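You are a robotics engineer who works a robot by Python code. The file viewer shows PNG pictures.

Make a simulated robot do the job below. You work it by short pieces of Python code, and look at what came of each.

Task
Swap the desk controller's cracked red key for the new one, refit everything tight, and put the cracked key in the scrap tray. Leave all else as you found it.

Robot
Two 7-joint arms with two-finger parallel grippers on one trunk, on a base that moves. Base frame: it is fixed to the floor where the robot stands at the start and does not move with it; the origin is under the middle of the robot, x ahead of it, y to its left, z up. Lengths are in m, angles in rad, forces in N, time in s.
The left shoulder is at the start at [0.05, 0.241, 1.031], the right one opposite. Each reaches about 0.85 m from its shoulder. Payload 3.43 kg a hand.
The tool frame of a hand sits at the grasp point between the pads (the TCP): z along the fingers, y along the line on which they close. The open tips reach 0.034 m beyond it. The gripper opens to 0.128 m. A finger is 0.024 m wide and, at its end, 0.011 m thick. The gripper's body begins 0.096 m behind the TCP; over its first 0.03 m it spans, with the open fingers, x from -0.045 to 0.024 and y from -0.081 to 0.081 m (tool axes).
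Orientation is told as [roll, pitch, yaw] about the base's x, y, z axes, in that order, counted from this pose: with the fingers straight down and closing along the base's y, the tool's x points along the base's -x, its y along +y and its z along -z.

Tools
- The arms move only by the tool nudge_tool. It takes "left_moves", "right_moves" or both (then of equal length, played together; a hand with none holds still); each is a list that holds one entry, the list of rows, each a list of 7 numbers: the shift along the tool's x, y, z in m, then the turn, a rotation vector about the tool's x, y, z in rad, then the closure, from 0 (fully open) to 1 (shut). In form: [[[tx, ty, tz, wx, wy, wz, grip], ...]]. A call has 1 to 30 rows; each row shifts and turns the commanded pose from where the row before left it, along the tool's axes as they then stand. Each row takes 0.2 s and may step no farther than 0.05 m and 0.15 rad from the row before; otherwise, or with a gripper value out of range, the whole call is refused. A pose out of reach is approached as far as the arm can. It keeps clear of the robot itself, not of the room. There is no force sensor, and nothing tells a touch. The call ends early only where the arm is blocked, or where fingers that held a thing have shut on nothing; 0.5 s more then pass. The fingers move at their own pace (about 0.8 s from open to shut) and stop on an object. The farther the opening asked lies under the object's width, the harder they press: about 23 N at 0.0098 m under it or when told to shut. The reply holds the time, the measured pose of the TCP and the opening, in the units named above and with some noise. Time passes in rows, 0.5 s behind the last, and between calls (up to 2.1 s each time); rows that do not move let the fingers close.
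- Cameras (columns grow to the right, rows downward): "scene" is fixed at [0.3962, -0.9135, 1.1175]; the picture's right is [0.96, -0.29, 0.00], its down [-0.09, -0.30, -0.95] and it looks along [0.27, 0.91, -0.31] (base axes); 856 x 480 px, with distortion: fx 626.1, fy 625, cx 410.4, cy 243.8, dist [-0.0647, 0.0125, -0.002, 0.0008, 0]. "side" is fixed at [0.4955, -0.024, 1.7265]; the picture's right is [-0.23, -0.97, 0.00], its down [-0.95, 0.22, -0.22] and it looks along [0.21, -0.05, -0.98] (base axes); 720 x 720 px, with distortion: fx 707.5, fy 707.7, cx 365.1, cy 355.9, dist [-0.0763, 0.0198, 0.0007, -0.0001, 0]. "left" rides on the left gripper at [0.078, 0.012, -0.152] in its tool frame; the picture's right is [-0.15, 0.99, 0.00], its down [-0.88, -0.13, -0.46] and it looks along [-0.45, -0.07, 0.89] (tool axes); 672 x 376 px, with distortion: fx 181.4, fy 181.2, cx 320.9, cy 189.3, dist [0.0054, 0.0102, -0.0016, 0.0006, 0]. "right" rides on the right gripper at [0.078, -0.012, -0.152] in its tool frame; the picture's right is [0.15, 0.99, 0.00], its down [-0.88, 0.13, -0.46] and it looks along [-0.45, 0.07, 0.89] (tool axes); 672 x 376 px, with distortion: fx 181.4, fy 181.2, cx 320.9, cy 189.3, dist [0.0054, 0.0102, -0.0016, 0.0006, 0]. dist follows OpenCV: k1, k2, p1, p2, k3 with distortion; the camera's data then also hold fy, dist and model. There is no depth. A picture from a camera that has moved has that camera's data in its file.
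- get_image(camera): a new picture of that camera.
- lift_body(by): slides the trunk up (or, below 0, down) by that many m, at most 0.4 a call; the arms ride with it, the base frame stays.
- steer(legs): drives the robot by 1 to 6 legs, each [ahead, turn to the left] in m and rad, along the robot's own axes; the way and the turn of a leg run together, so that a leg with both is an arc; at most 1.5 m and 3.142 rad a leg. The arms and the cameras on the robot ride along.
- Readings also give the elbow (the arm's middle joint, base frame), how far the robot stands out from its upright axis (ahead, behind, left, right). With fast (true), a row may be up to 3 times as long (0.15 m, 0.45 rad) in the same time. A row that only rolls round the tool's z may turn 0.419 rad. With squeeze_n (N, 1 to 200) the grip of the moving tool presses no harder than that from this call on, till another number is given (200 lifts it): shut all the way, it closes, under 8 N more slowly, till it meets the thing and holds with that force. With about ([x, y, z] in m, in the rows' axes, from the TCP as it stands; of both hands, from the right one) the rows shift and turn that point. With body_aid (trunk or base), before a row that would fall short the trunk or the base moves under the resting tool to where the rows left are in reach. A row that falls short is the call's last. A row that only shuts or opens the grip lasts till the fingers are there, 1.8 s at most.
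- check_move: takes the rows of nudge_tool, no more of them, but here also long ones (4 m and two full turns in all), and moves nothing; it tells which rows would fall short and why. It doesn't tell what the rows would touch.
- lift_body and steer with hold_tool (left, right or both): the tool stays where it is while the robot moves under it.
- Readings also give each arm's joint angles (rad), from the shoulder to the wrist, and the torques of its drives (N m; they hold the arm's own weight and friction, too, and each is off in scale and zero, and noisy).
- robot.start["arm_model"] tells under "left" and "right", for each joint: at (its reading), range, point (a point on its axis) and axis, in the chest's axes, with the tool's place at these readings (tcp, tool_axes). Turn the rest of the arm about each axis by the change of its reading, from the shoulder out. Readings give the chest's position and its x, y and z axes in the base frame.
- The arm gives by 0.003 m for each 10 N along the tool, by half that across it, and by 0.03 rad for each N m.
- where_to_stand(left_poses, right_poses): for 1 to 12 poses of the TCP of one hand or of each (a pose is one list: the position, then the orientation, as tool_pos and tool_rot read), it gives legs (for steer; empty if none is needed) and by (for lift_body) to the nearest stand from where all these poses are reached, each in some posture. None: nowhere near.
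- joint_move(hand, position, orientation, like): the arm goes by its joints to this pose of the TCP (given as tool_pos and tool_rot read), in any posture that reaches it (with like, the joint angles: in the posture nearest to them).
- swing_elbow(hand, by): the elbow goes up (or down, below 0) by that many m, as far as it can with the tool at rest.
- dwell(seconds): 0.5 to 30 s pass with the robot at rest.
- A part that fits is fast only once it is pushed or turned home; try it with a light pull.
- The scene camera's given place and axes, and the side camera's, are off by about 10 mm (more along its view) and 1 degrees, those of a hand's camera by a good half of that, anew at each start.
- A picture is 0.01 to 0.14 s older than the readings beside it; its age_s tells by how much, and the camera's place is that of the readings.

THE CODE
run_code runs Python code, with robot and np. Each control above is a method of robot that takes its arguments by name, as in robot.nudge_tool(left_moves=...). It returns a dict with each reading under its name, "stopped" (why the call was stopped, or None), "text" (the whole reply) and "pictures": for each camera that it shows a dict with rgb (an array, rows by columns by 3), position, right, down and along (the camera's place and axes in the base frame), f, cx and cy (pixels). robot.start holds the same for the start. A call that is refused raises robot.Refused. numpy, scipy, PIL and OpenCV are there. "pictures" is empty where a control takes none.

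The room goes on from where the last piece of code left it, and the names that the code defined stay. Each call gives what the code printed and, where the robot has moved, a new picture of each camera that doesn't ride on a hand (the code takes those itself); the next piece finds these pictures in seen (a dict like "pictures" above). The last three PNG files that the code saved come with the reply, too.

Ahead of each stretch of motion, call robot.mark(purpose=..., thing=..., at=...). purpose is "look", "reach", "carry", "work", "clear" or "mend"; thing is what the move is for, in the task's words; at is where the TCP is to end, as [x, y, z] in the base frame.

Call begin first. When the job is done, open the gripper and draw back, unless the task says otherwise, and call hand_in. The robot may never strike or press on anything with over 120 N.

Request:
begin()

```text
The code runs in /workdir/runs/start0.
time_s: 0.0
left_tool_pos: [0.4044, 0.1749, 1.0028]
left_tool_rot: [-0.001, 0.001, 0.0]
left_opening: 0.1278
left_joint angles: [1.852, 0.677, -1.246, 1.775, -1.225, 2.002, -1.93]
left_joint torques: [17.83, -1.12, 6.93, -1.22, 0.06, 0.06, 0.03]
left_elbow: [0.2932, 0.4197, 1.109]
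right_tool_pos: [0.3427, -0.146, 0.959]
right_tool_rot: [0.001, -0.001, 0.0]
right_opening: 0.1279
right_joint angles: [1.649, 0.644, -1.075, 2.059, -1.236, 2.011, -1.634]
right_joint torques: [11.26, -0.6, 5.1, -2.35, -0.24, 0.02, 0.26]
right_elbow: [0.3096, -0.4133, 1.0608]
trunk travel left (down, up): [-0.203, 0.198]
robot x, y, heading: [0.0012, -0.0013, -0.001]
stands out: [0.449, 0.28, 0.489, 0.482]
chest position: [0.0008, -0.001, 1.031]
chest axes: [[1.0, 0.0, 0.0], [0.0, 1.0, 0.0], [0.0, 0.0, 1.0]]
at 0 s; pictures: scene, side
```

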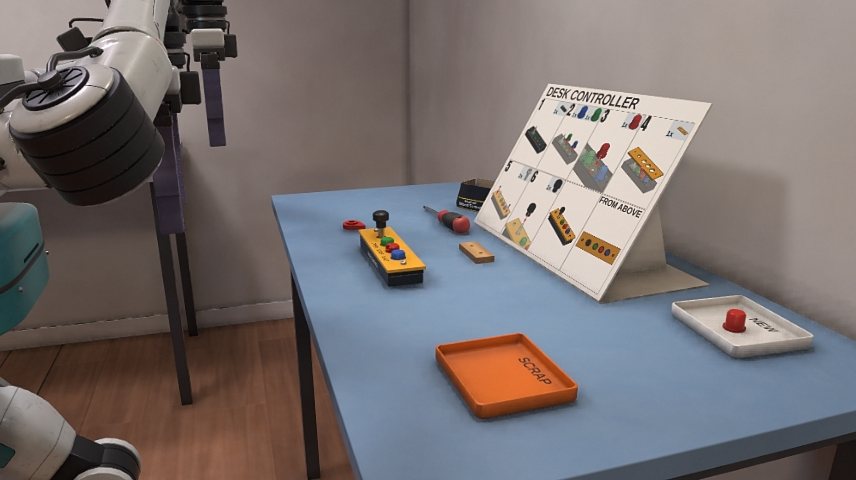

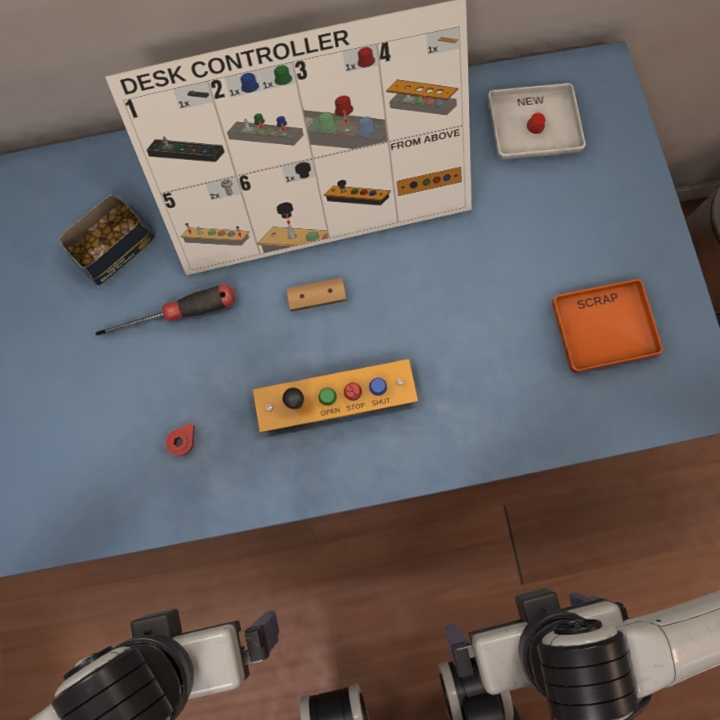

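```python
from PIL import Image
import cv2, json
print(robot.start.keys())
print(robot.start['text'])
print(json.dumps(robot.start['arm_model'], default=lambda o:o.tolist()))
P=robot.start['pictures']
for k,v in P.items():
    print(k,{a:(b if a!='rgb' else b.shape) for a,b in v.items()})
def crop(p,box,s,name):
    im=Image.fromarray(p['rgb'] if isinstance(p,dict) else p).crop(box)
    im=im.resize((int(im.width*s),int(im.height*s)),Image.BICUBIC); im.save(name)
crop(P['side'],(100,0,480,290),4,'a.png')
crop(P['side'],(230,330,440,460),7,'b.png')
crop(P['scene'],(330,180,520,300),7,'c.png')
```

```text
dict_keys(['stopped', 'text', 'time_s', 'left_tool_pos', 'left_tool_rot', 'left_opening', 'left_joint angles', 'left_joint torques', 'left_elbow', 'right_tool_pos', 'right_tool_rot', 'right_opening', 'right_joint angles', 'right_joint torques', 'right_elbow', 'trunk travel left (down, up)', 'robot x, y, heading', 'stands out', 'chest position', 'chest axes', 'pictures', 'arm_model'])
time_s: 0.0
left_tool_pos: [0.4044, 0.1749, 1.0028]
left_tool_rot: [-0.001, 0.001, 0.0]
left_opening: 0.1278
left_joint angles: [1.852, 0.677, -1.246, 1.775, -1.225, 2.002, -1.93]
left_joint torques: [17.83, -1.12, 6.93, -1.22, 0.06, 0.06, 0.03]
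left_elbow: [0.2932, 0.4197, 1.109]
right_tool_pos: [0.3427, -0.146, 0.959]
right_tool_rot: [0.001, -0.001, 0.0]
right_opening: 0.1279
right_joint angles: [1.649, 0.644, -1.075, 2.059, -1.236, 2.011, -1.634]
right_joint torques: [11.26, -0.6, 5.1, -2.35, -0.24, 0.02, 0.26]
right_elbow: [0.3096, -0.4133, 1.0608]
trunk travel left (down, up): [-0.203, 0.198]
robot x, y, heading: [0.0012, -0.0013, -0.001]
stands out: [0.449, 0.28, 0.489, 0.482]
chest position: [0.0008, -0.001, 1.031]
chest axes: [[1.0, 0.0, 0.0], [0.0, 1.0, 0.0], [0.0, 0.0, 1.0]]
{"left": {"at": [1.85249, 0.67754, -1.24651, 1.77483, -1.22574, 2.00154, -1.92999], "range": [[-1.15192, 2.96706], [-0.40143, 2.56563], [-2.56563, 2.56563], [0.03491, 2.51327], [-2.86234, 2.86234], [-2.00713, 2.00713], [-3.00197, 3.00197]], "point": [[0.05, 0.1767, 0.0], [0.05, 0.2411, 0.0], [0.1196, 0.2995, 0.0201], [0.2916, 0.4207, 0.0766], [0.339, 0.3484, 0.1228], [0.4044, 0.1749, 0.208], [0.4044, 0.1749, 0.153]], "axis": [[0.0, -1.0, 0.0], [-0.278, 0.0, 0.9606], [-0.7484, -0.6269, -0.2166], [0.4554, -0.2482, -0.855], [-0.3206, 0.8502, -0.4176], [0.9356, 0.3529, 0.0003], [-0.0004, 0.0, 1.0]], "slides": [false, false, false, false, false, false, false], "tcp": [0.4045, 0.1749, -0.028], "tool_axes": [[-1.0, -0.0014, -0.0004], [-0.0014, 1.0, 0.0], [0.0004, 0.0, -1.0]]}, "right": {"at": [1.64934, 0.6442, -1.07565, 2.06036, -1.23552, 2.00992, -1.6338], "range": [[-1.15192, 2.96706], [-0.40143, 2.56563], [-2.56563, 2.56563], [0.03491, 2.51327], [-2.86234, 2.86234], [-2.00713, 2.00713], [-3.00197, 3.00197]], "point": [[0.05, -0.1768, 0.0], [0.05, -0.2412, 0.0], [0.1241, -0.297, 0.0058], [0.3069, -0.4133, 0.0298], [0.3311, -0.3305, 0.0765], [0.3427, -0.1463, 0.1633], [0.3427, -0.1462, 0.1083]], "axis": [[0.0, -1.0, 0.0], [0.0785, 0.0, -0.9969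], [0.7971, -0.6006, 0.0627], [-0.3535, -0.3799, 0.8548], [0.0572, 0.9033, 0.4252], [-0.998, 0.0632, 0.0002], [-0.0002, 0.0, -1.0]], "slides": [false, false, false, false, false, false, false], "tcp": [0.3427, -0.1462, -0.0727], "tool_axes": [[-1.0, 0.0003, 0.0002], [0.0003, 1.0, 0.0], [-0.0002, 0.0, -1.0]]}}
scene {'position': array([ 0.3962, -0.9135,  1.1175]), 'right': array([ 0.9573, -0.289 ,  0.    ]), 'down': array([-0.0892, -0.2955, -0.9512]), 'along': array([ 0.2749,  0.9106, -0.3086]), 'f': 626.1, 'cx': 410.4, 'cy': 243.8, 'fy': 625.0, 'dist': array([-0.0647,  0.0125, -0.002 ,  0.0008,  0.    ]), 'model': 'radial', 'age_s': 0.075, 'rgb': (480, 856, 3)}
right {'position': array([ 0.2664, -0.157 ,  1.1109]), 'right': array([-1.461e-01,  9.893e-01,  2.000e-04]), 'down': array([0.881 , 0.1301, 0.4548]), 'along': array([ 0.4499,  0.0665, -0.8906]), 'f': 181.4, 'cx': 320.9, 'cy': 189.3, 'fy': 181.2, 'dist': array([ 0.0054,  0.0102, -0.0016,  0.0006,  0.    ]), 'model': 'radial', 'age_s': 0.021, 'rgb': (376, 672, 3)}
left {'position': array([0.3268, 0.1866, 1.1552]), 'right': array([0.1439, 0.9896, 0.    ]), 'down': array([ 0.8802, -0.1279,  0.4571]), 'along': array([ 0.4524, -0.0658, -0.8894]), 'f': 181.4, 'cx': 320.9, 'cy': 189.3, 'fy': 181.2, 'dist': array([ 0.0054,  0.0102, -0.0016,  0.0006,  0.    ]), 'model': 'radial', 'age_s': 0.039, 'rgb': (376, 672, 3)}
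side {'position': array([ 0.4955, -0.024 ,  1.7265]), 'right': array([-0.2292, -0.9734,  0.    ]), 'down': array([-0.9501,  0.2237, -0.2175]), 'along': array([ 0.2117, -0.0499, -0.9761]), 'f': 707.5, 'cx': 365.1, 'cy': 355.9, 'fy': 707.7, 'dist': array([-0.0763,  0.0198,  0.0007, -0.0001,  0.    ]), 'model': 'radial', 'age_s': 0.067, 'rgb': (720, 720, 3)}
at 0 s; pictures: a.png, b.png, c.png
```

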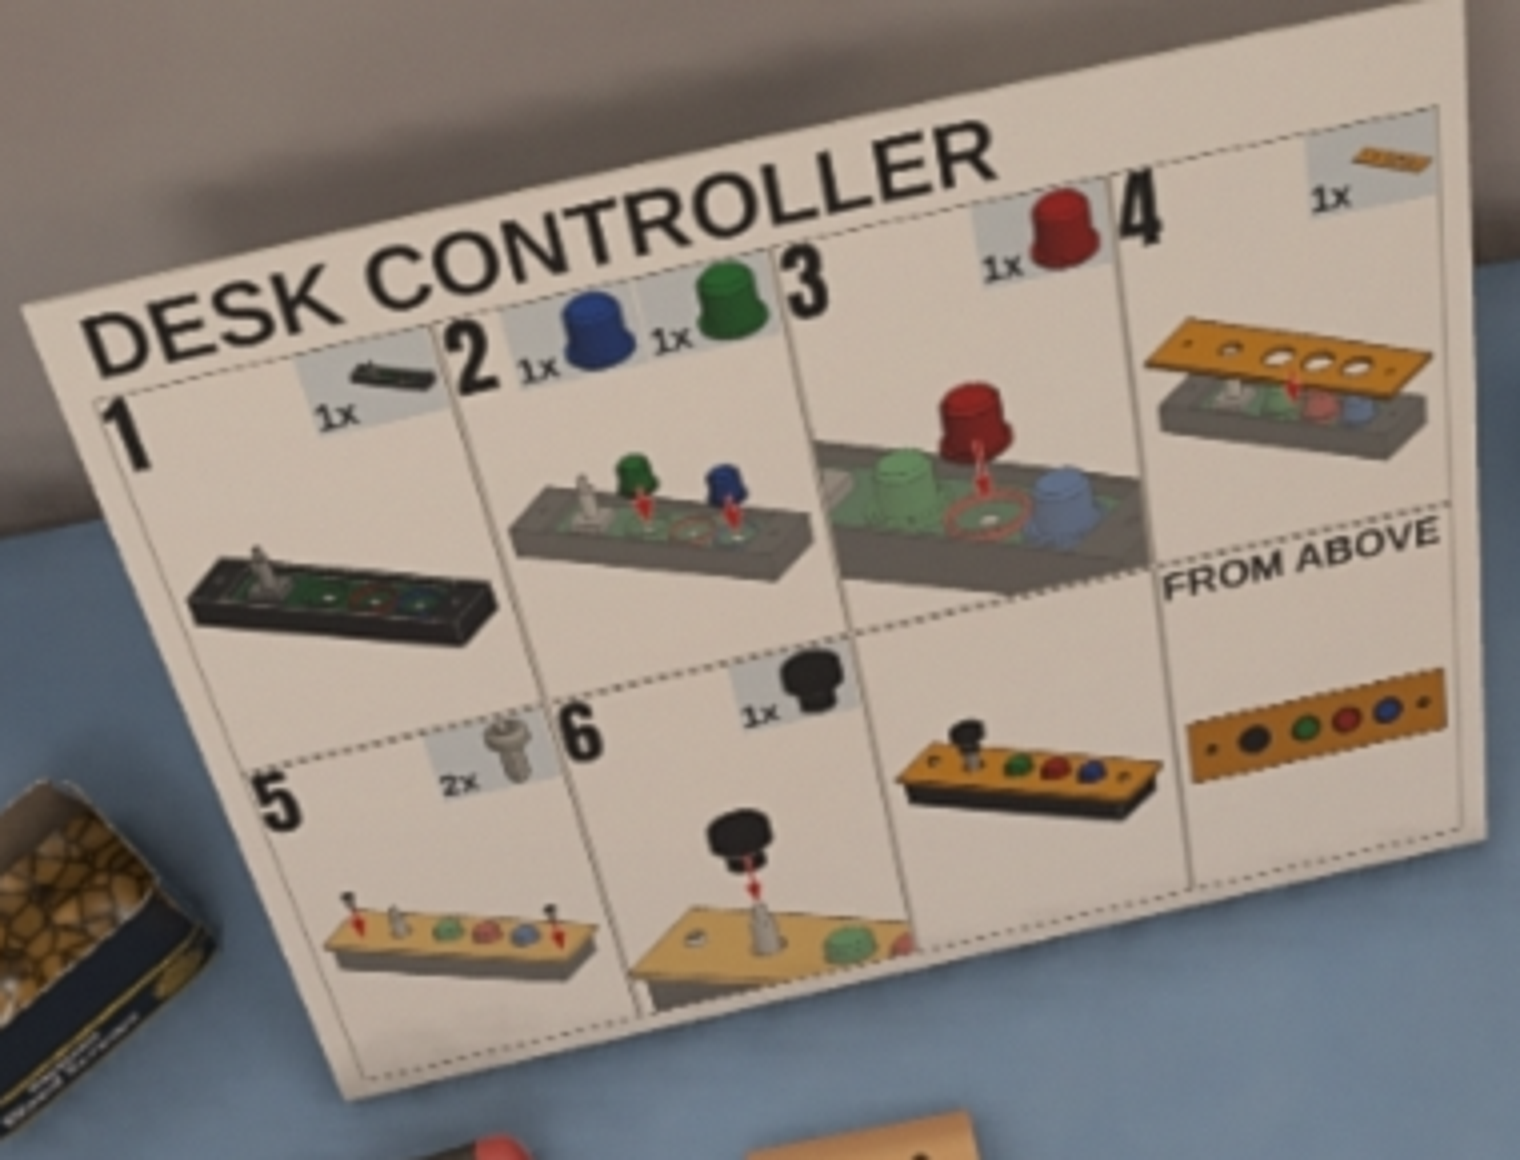

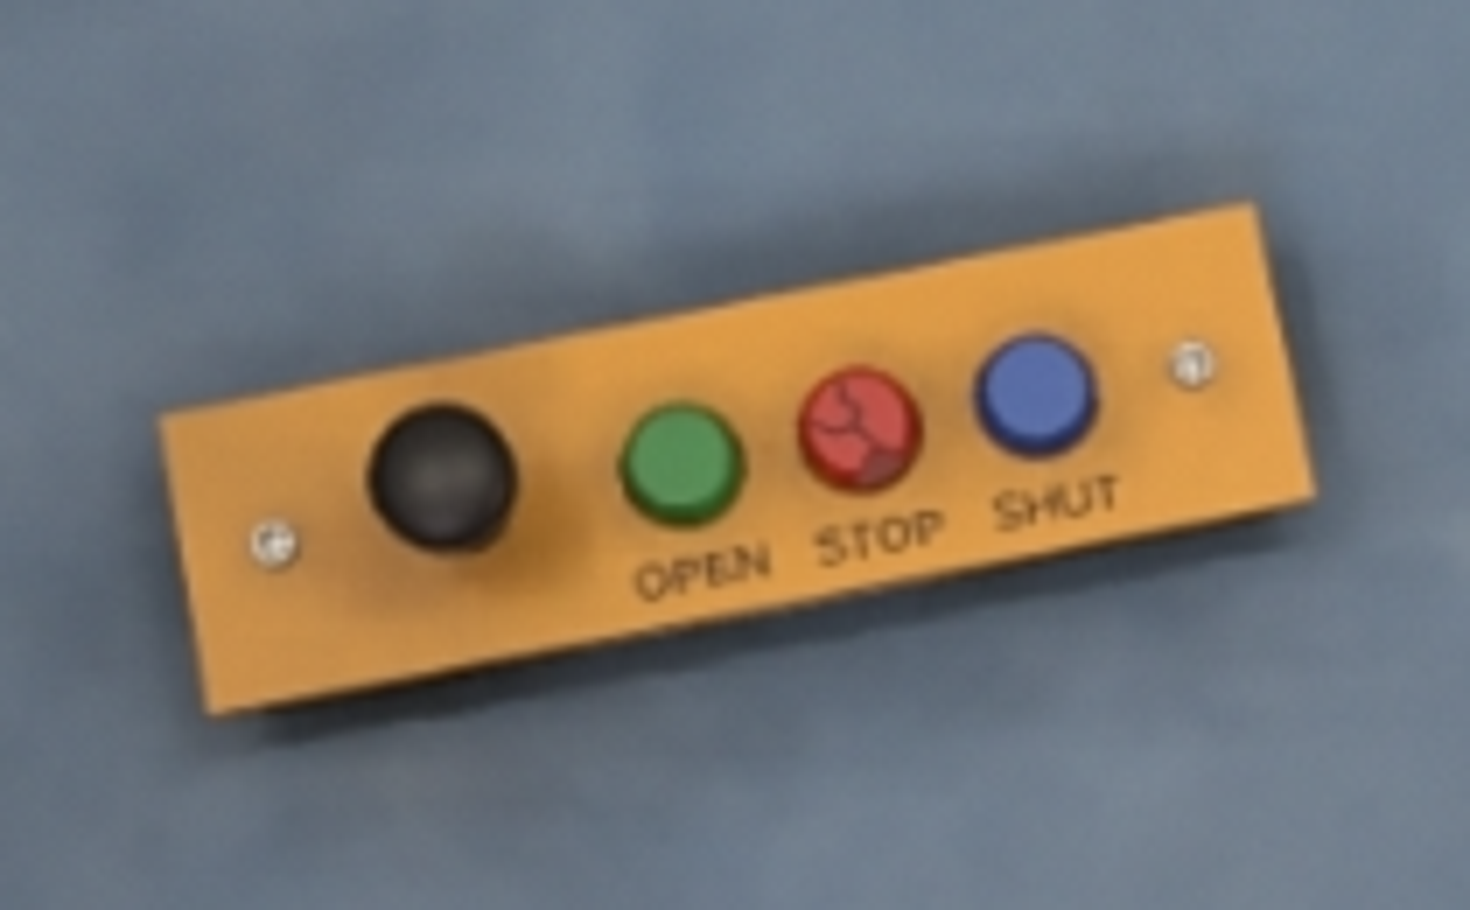

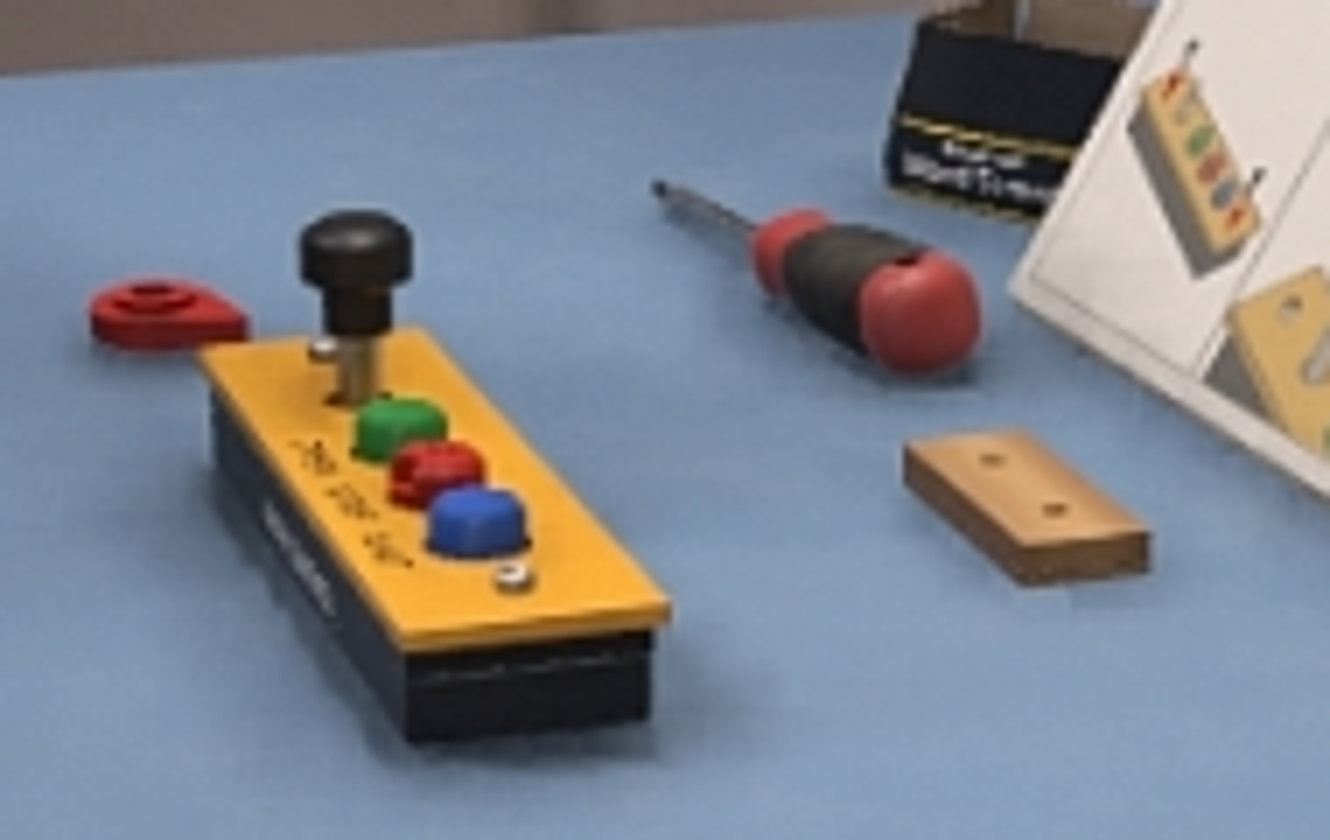

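```python
def grab(cam,n=1):
    ps=[robot.get_image(camera=cam)['pictures'][cam] for _ in range(n)]
    p=dict(ps[-1]); p['rgb']=np.clip(np.mean([q['rgb'].astype(float) for q in ps],0)+.5,0,255).astype(np.uint8)
    for k in ('position','right','down','along'):
        p[k]=np.mean([np.array(q[k],float) for q in ps],0)
    return p
r=robot.get_image(camera='side'); print(r['text'], r.keys())
S0=grab('side',8); C0=grab('scene',8); L0=grab('left',4); R0=grab('right',4)
r=robot.get_image(camera='side'); print(r['text'])
crop(S0,(80,260,360,470),5,'a.png')
crop(L0,(0,0,672,376),2,'b.png')
crop(R0,(0,0,672,376),2,'c.png')
```

```text
taken dict_keys(['stopped', 'text', 'taken', 'pictures'])
taken
at 0 s; pictures: a.png, b.png, c.png
```

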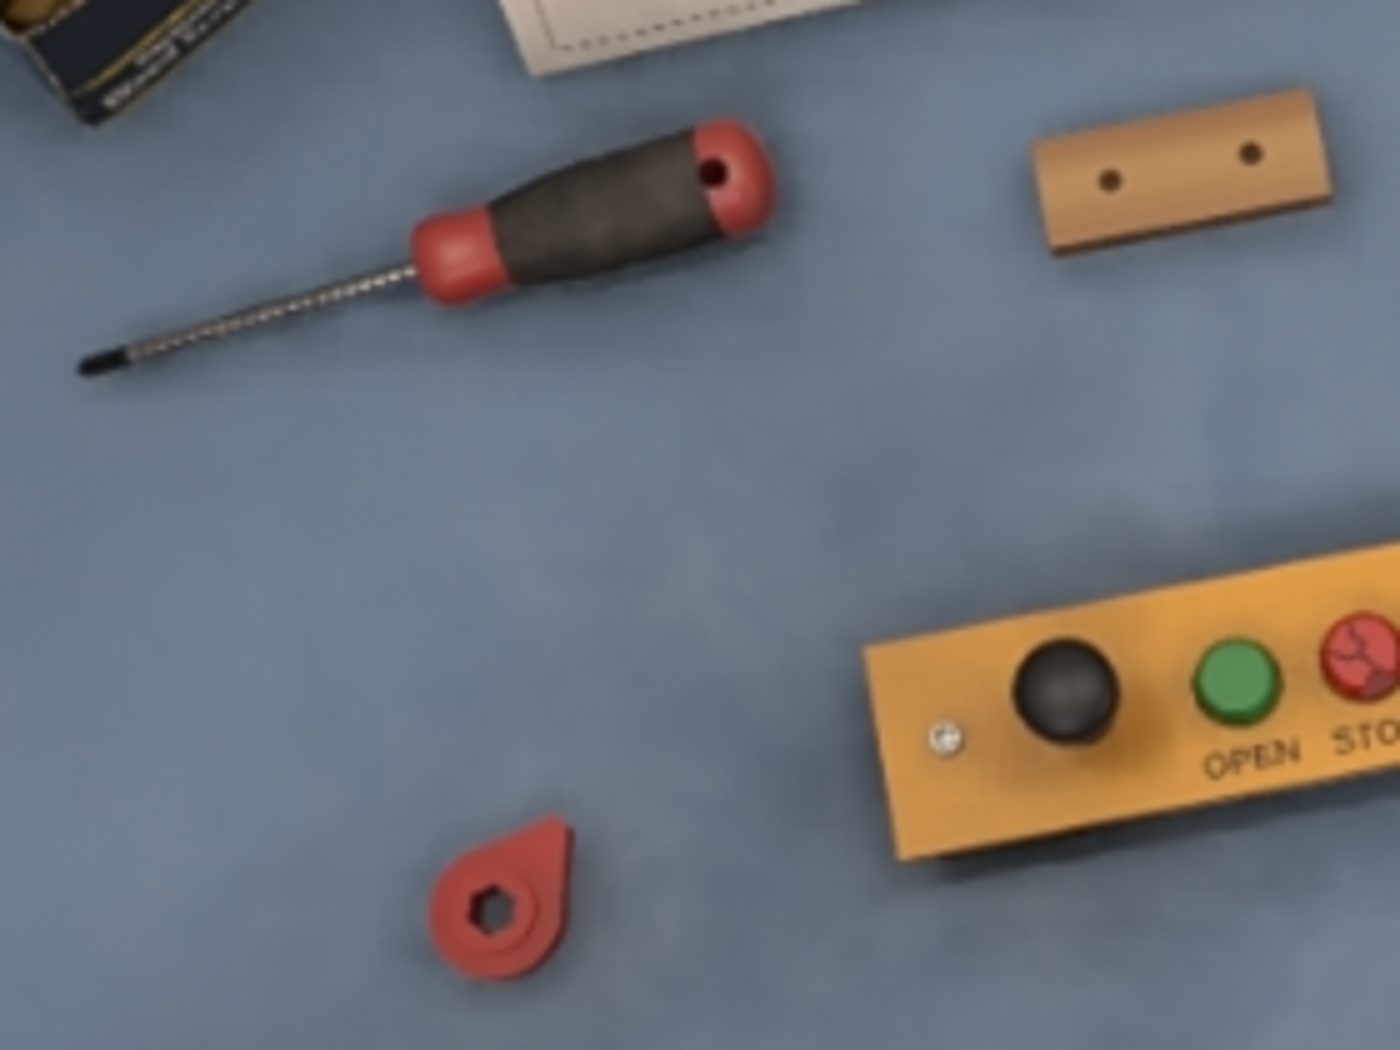

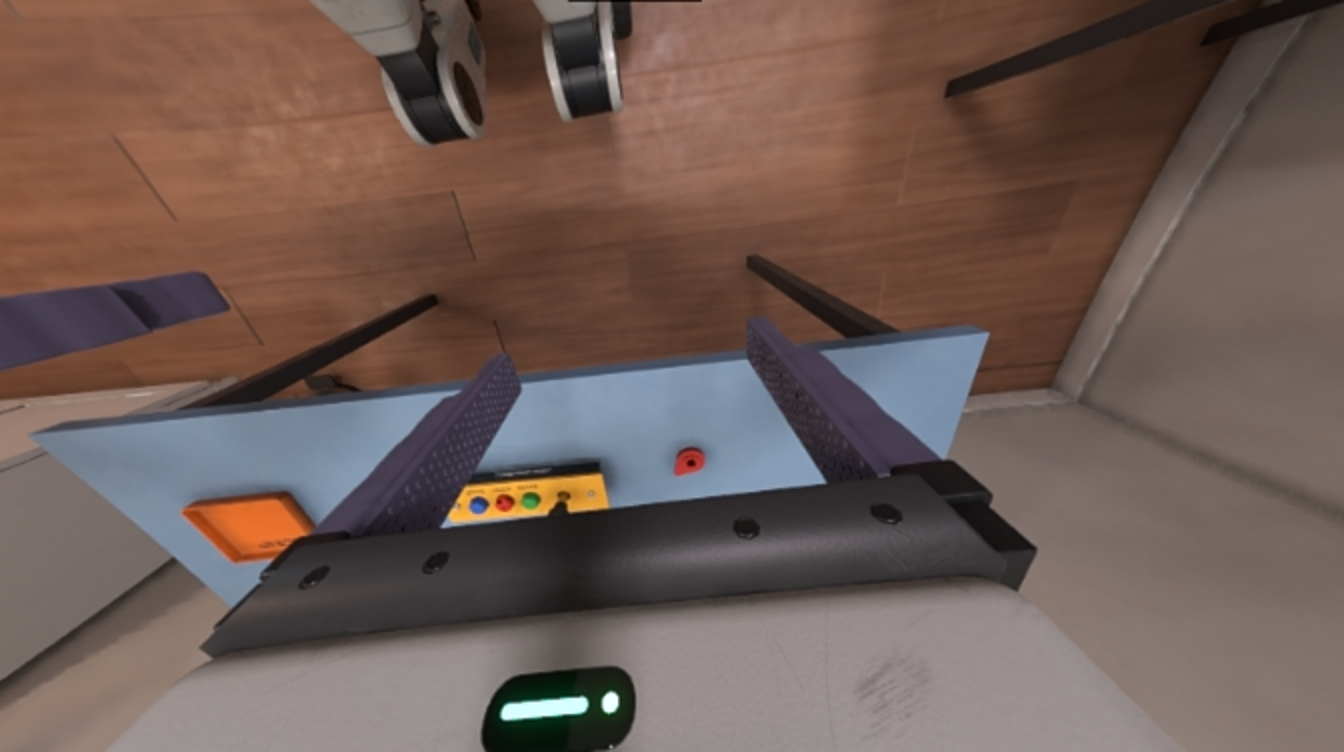

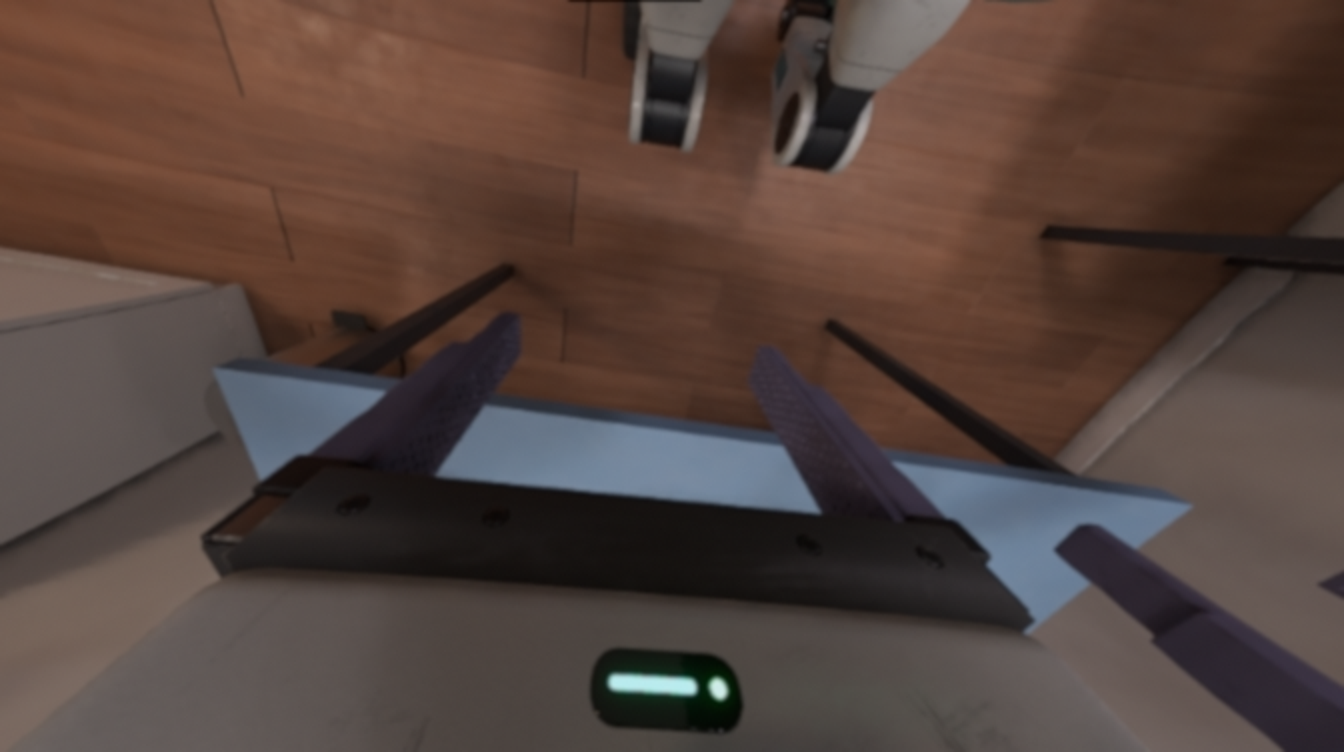

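```python
from scipy.spatial.transform import Rotation as Rot
from scipy.optimize import least_squares
from PIL import ImageDraw
np.set_printoptions(precision=4,suppress=True,linewidth=150)
def camR(p):
    M=np.array([p['right'],p['down'],p['along']],float)
    U,_,Vt=np.linalg.svd(M); return U@Vt   # world->cam
def K(p): return np.array([[p['f'],0,p['cx']],[0,p['fy'],p['cy']],[0,0,1.]])
def proj(p,X):
    X=np.atleast_2d(np.array(X,float))
    Xc=(X-np.array(p['position']))@camR(p).T
    uv,_=cv2.projectPoints(Xc,np.zeros(3),np.zeros(3),K(p),np.array(p['dist'],float))
    return uv.reshape(-1,2)
def ray(p,uv):
    n=cv2.undistortPointsIter(np.array(uv,float).reshape(1,1,2),K(p),np.array(p['dist'],float),None,None,(3,100,1e-10)).ravel()
    d=camR(p).T@np.array([n[0],n[1],1.]); return np.array(p['position'],float),d/np.linalg.norm(d)
def onz(p,uv,z):
    o,d=ray(p,uv); return o+d*(z-o[2])/d[2]
def tri(obs):
    A=np.zeros((3,3));b=np.zeros(3)
    for p,uv in obs:
        o,d=ray(p,uv);M=np.eye(3)-np.outer(d,d);A+=M;b+=M@o
    X=np.linalg.solve(A,b)
    return X,[ (proj(p,X)[0]-uv).round(1) for p,uv in obs]
def gcrop(p,box,s,name=None,step=10,pts=None,gam=1.0):
    a=p['rgb'] if isinstance(p,dict) else p
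    if gam!=1: a=(255*(a/255.)**gam).astype(np.uint8)
    box=[int(b) for b in box]
    im=Image.fromarray(a).crop(box)
    im=im.resize((int(im.width*s),int(im.height*s)),Image.BICUBIC)
    d=ImageDraw.Draw(im)
    # pixel index u has its centre at (u-box0+.5)*s
    if step:
        for u in range(-(-box[0]//step)*step,box[2],step):
            x=(u-box[0]+.5)*s; d.line([x,0,x,8],fill='yellow'); d.text((x+2,8),str(u),fill='yellow')
            for v in range(-(-box[1]//step)*step,box[3],step):
                y=(v-box[1]+.5)*s; d.ellipse([x-1,y-1,x+1,y+1],fill='cyan')
        for v in range(-(-box[1]//step)*step,box[3],step):
            y=(v-box[1]+.5)*s; d.line([0,y,8,y],fill='yellow'); d.text((10,y-5),str(v),fill='yellow')
    if pts is not None:
        for u,v in np.atleast_2d(pts):
            x=(u-box[0]+.5)*s;y=(v-box[1]+.5)*s
            d.line([x-5,y,x+5,y],fill='magenta');d.line([x,y-5,x,y+5],fill='magenta')
    if name: im.save(name)
    return im
def unc(box,s,x,y): return np.array([box[0]+x/s-.5,box[1]+y/s-.5])
bs=(230,330,440,460);bc=(330,180,520,300);ba=(80,260,360,470)
pairs={'plNL':(unc(bs,7,208,715),unc(bc,7,196,347)),
'plFL':(unc(bs,7,159,416),unc(bc,7,423,327)),
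'plFR':(unc(bs,7,1253,201),unc(bc,7,671,601)),
'plNR':(unc(bs,7,1316,495),unc(bc,7,399,634)),
'scL':(unc(bs,7,273,543),unc(bc,7,323,346)),
'scR':(unc(bs,7,1191,363),unc(bc,7,514,572)),
'knob':(unc(bs,7,442,474),unc(bc,7,356,224)),
'green':(unc(bs,7,681,459),unc(bc,7,401,410)),
'blue':(unc(bs,7,1036,390),unc(bc,7,477,500)),
'hL':(unc(ba,5,1109,180),unc(bc,7,992,459)),
'hR':(unc(ba,5,1250,153),unc(bc,7,1056,509)),
'tip':(unc(ba,5,79,370),unc(bc,7,654,186)),
'cam':(unc(ba,5,491,909),unc(bc,7,154,291)),
}
for k,(a,b) in pairs.items():
    print(k,*tri([(S0,a),(C0,b)]))
gcrop(C0,(410,280,830,430),3.5,'a.png',20)
gcrop(S0,(470,30,720,390),3.5,'b.png',20)
gcrop(L0,(210,210,370,275),9,'c.png',10)
```

```text
plNL [0.6159 0.0874 0.8142] [array([0.4, 8.7]), array([ 6.5, -1. ])]
plFL [0.6725 0.0854 0.8155] [array([0.2, 8.7]), array([ 6.5, -1.3])]
plFR [ 0.667  -0.1229  0.8166] [array([-0.1,  7.5]), array([ 6.7, -1.5])]
plNR [ 0.6104 -0.1215  0.8146] [array([0.3, 7.5]), array([ 6.9, -1.2])]
scL [0.6436 0.0691 0.8176] [array([0.3, 9. ]), array([ 6.8, -1.2])]
scR [ 0.6393 -0.1042  0.8191] [array([0.1, 7.5]), array([ 6.6, -1.3])]
knob [0.6426 0.0334 0.8572] [array([0.2, 8.8]), array([ 6.6, -1.2])]
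green [ 0.6416 -0.008   0.8247] [array([0.2, 8.1]), array([ 6.6, -1.2])]
blue [ 0.6398 -0.0747  0.825 ] [array([0.2, 7.6]), array([ 6.5, -1.3])]
hL [ 0.7878 -0.0026  0.7989] [array([-0.5,  8.3]), array([ 6.6, -1.9])]
hR [ 0.787  -0.0419  0.7992] [array([-0.5,  7.9]), array([ 6.5, -1.9])]
tip [0.7993 0.2845 0.7938] [array([-0.1, 10.2]), array([ 6.6, -1.7])]
cam [0.629  0.197  0.7975] [array([0.4, 9.5]), array([ 6.6, -1. ])]
at 0 s; pictures: a.png, b.png, c.png
```

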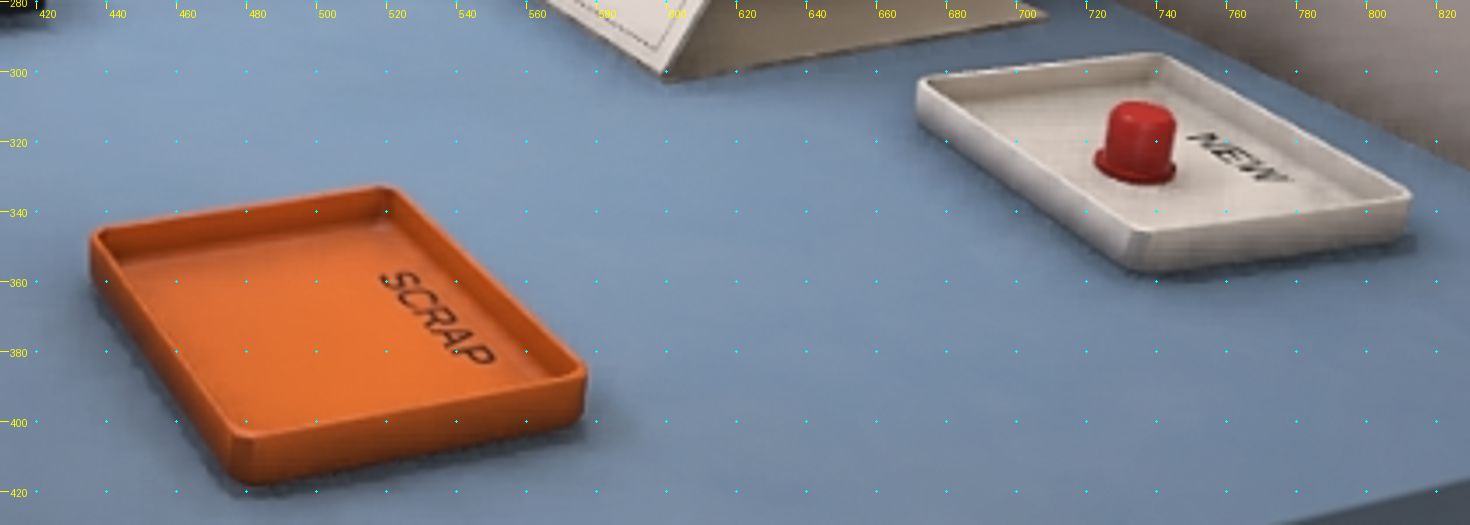

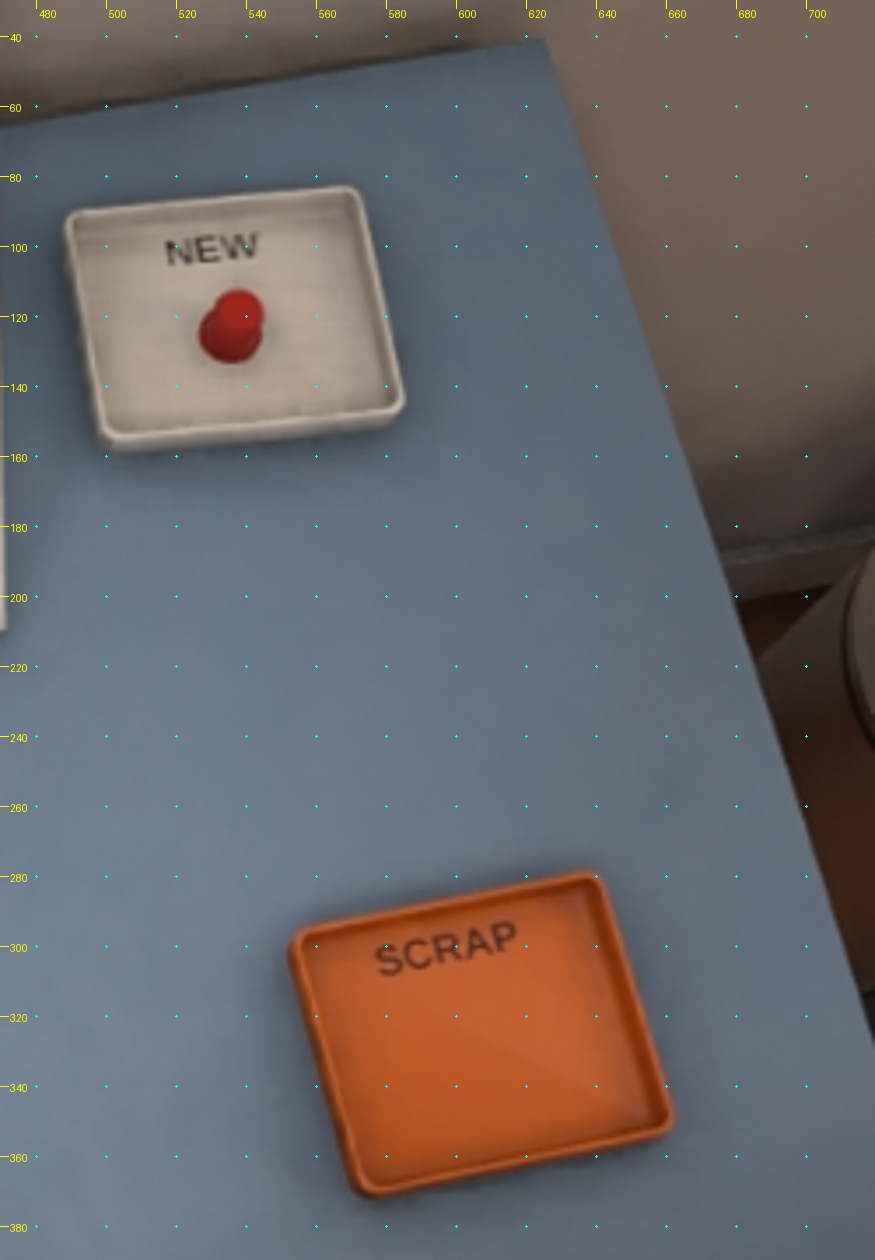

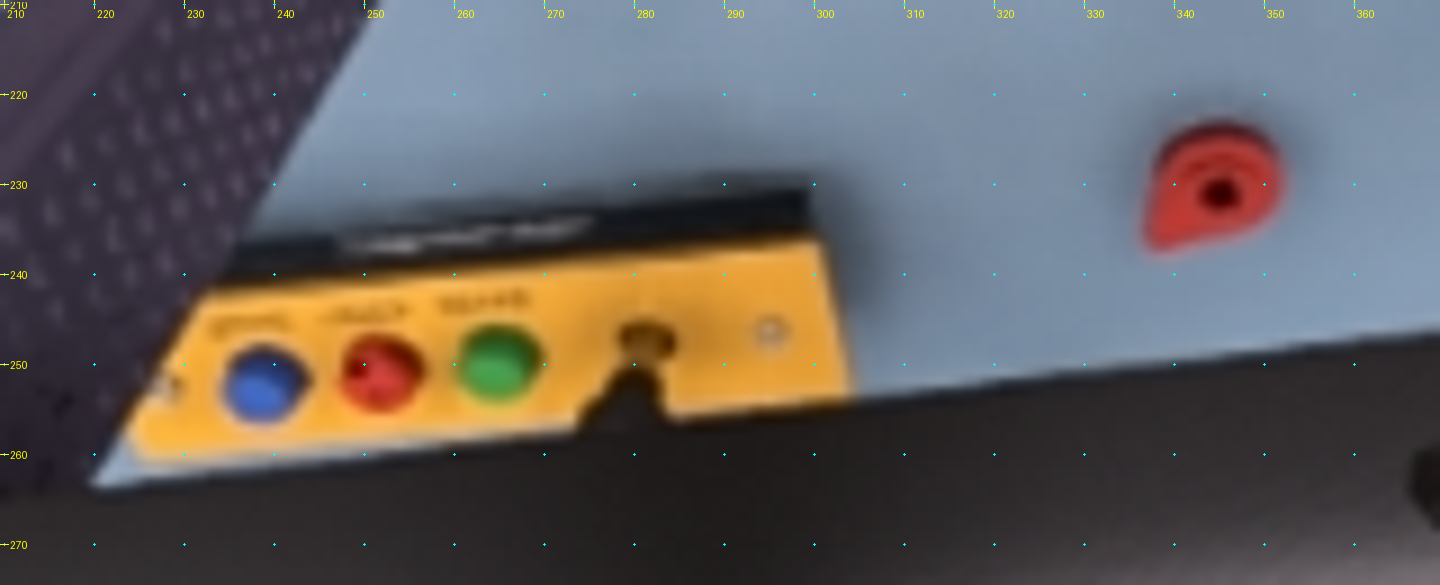

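```python
import time
t=time.time()
for i in range(4):
    p=robot.get_image(camera='left')['pictures']['left']; print(p['position'],p['along'],p['right'],p['age_s'],p['rgb'][100,100])
print(time.time()-t)
gcrop(C0,(130,20,260,250),5.5,'a.png',10)
im1=gcrop(S0,(220,590,300,680),8,None,10);im2=gcrop(S0,(430,580,630,680),5,None,10)
im=Image.new('RGB',(1640,720));im.paste(im1,(0,0));im.paste(im2,(640,0));im.save('b.png')
im1=gcrop(L0,(150,140,500,300),4.5,None,10);im2=gcrop(R0,(150,140,500,300),4.5,None,10,gam=.7)
im=Image.new('RGB',(1575,1440));im.paste(im1,(0,0));im.paste(im2,(0,720));im.save('c.png')
```

```text
[0.3268 0.1866 1.1552] [ 0.4524 -0.0658 -0.8894] [0.1439 0.9896 0.    ] 0.039 [149  99  75]
[0.3268 0.1866 1.1552] [ 0.4524 -0.0658 -0.8894] [0.1439 0.9896 0.    ] 0.039 [145  96  72]
[0.3268 0.1866 1.1552] [ 0.4524 -0.0658 -0.8894] [0.1439 0.9896 0.    ] 0.039 [142  94  71]
[0.3268 0.1866 1.1552] [ 0.4524 -0.0658 -0.8894] [0.1439 0.9896 0.    ] 0.039 [144  95  72]
1.9441688060760498
at 0 s; pictures: a.png, b.png, c.png
```

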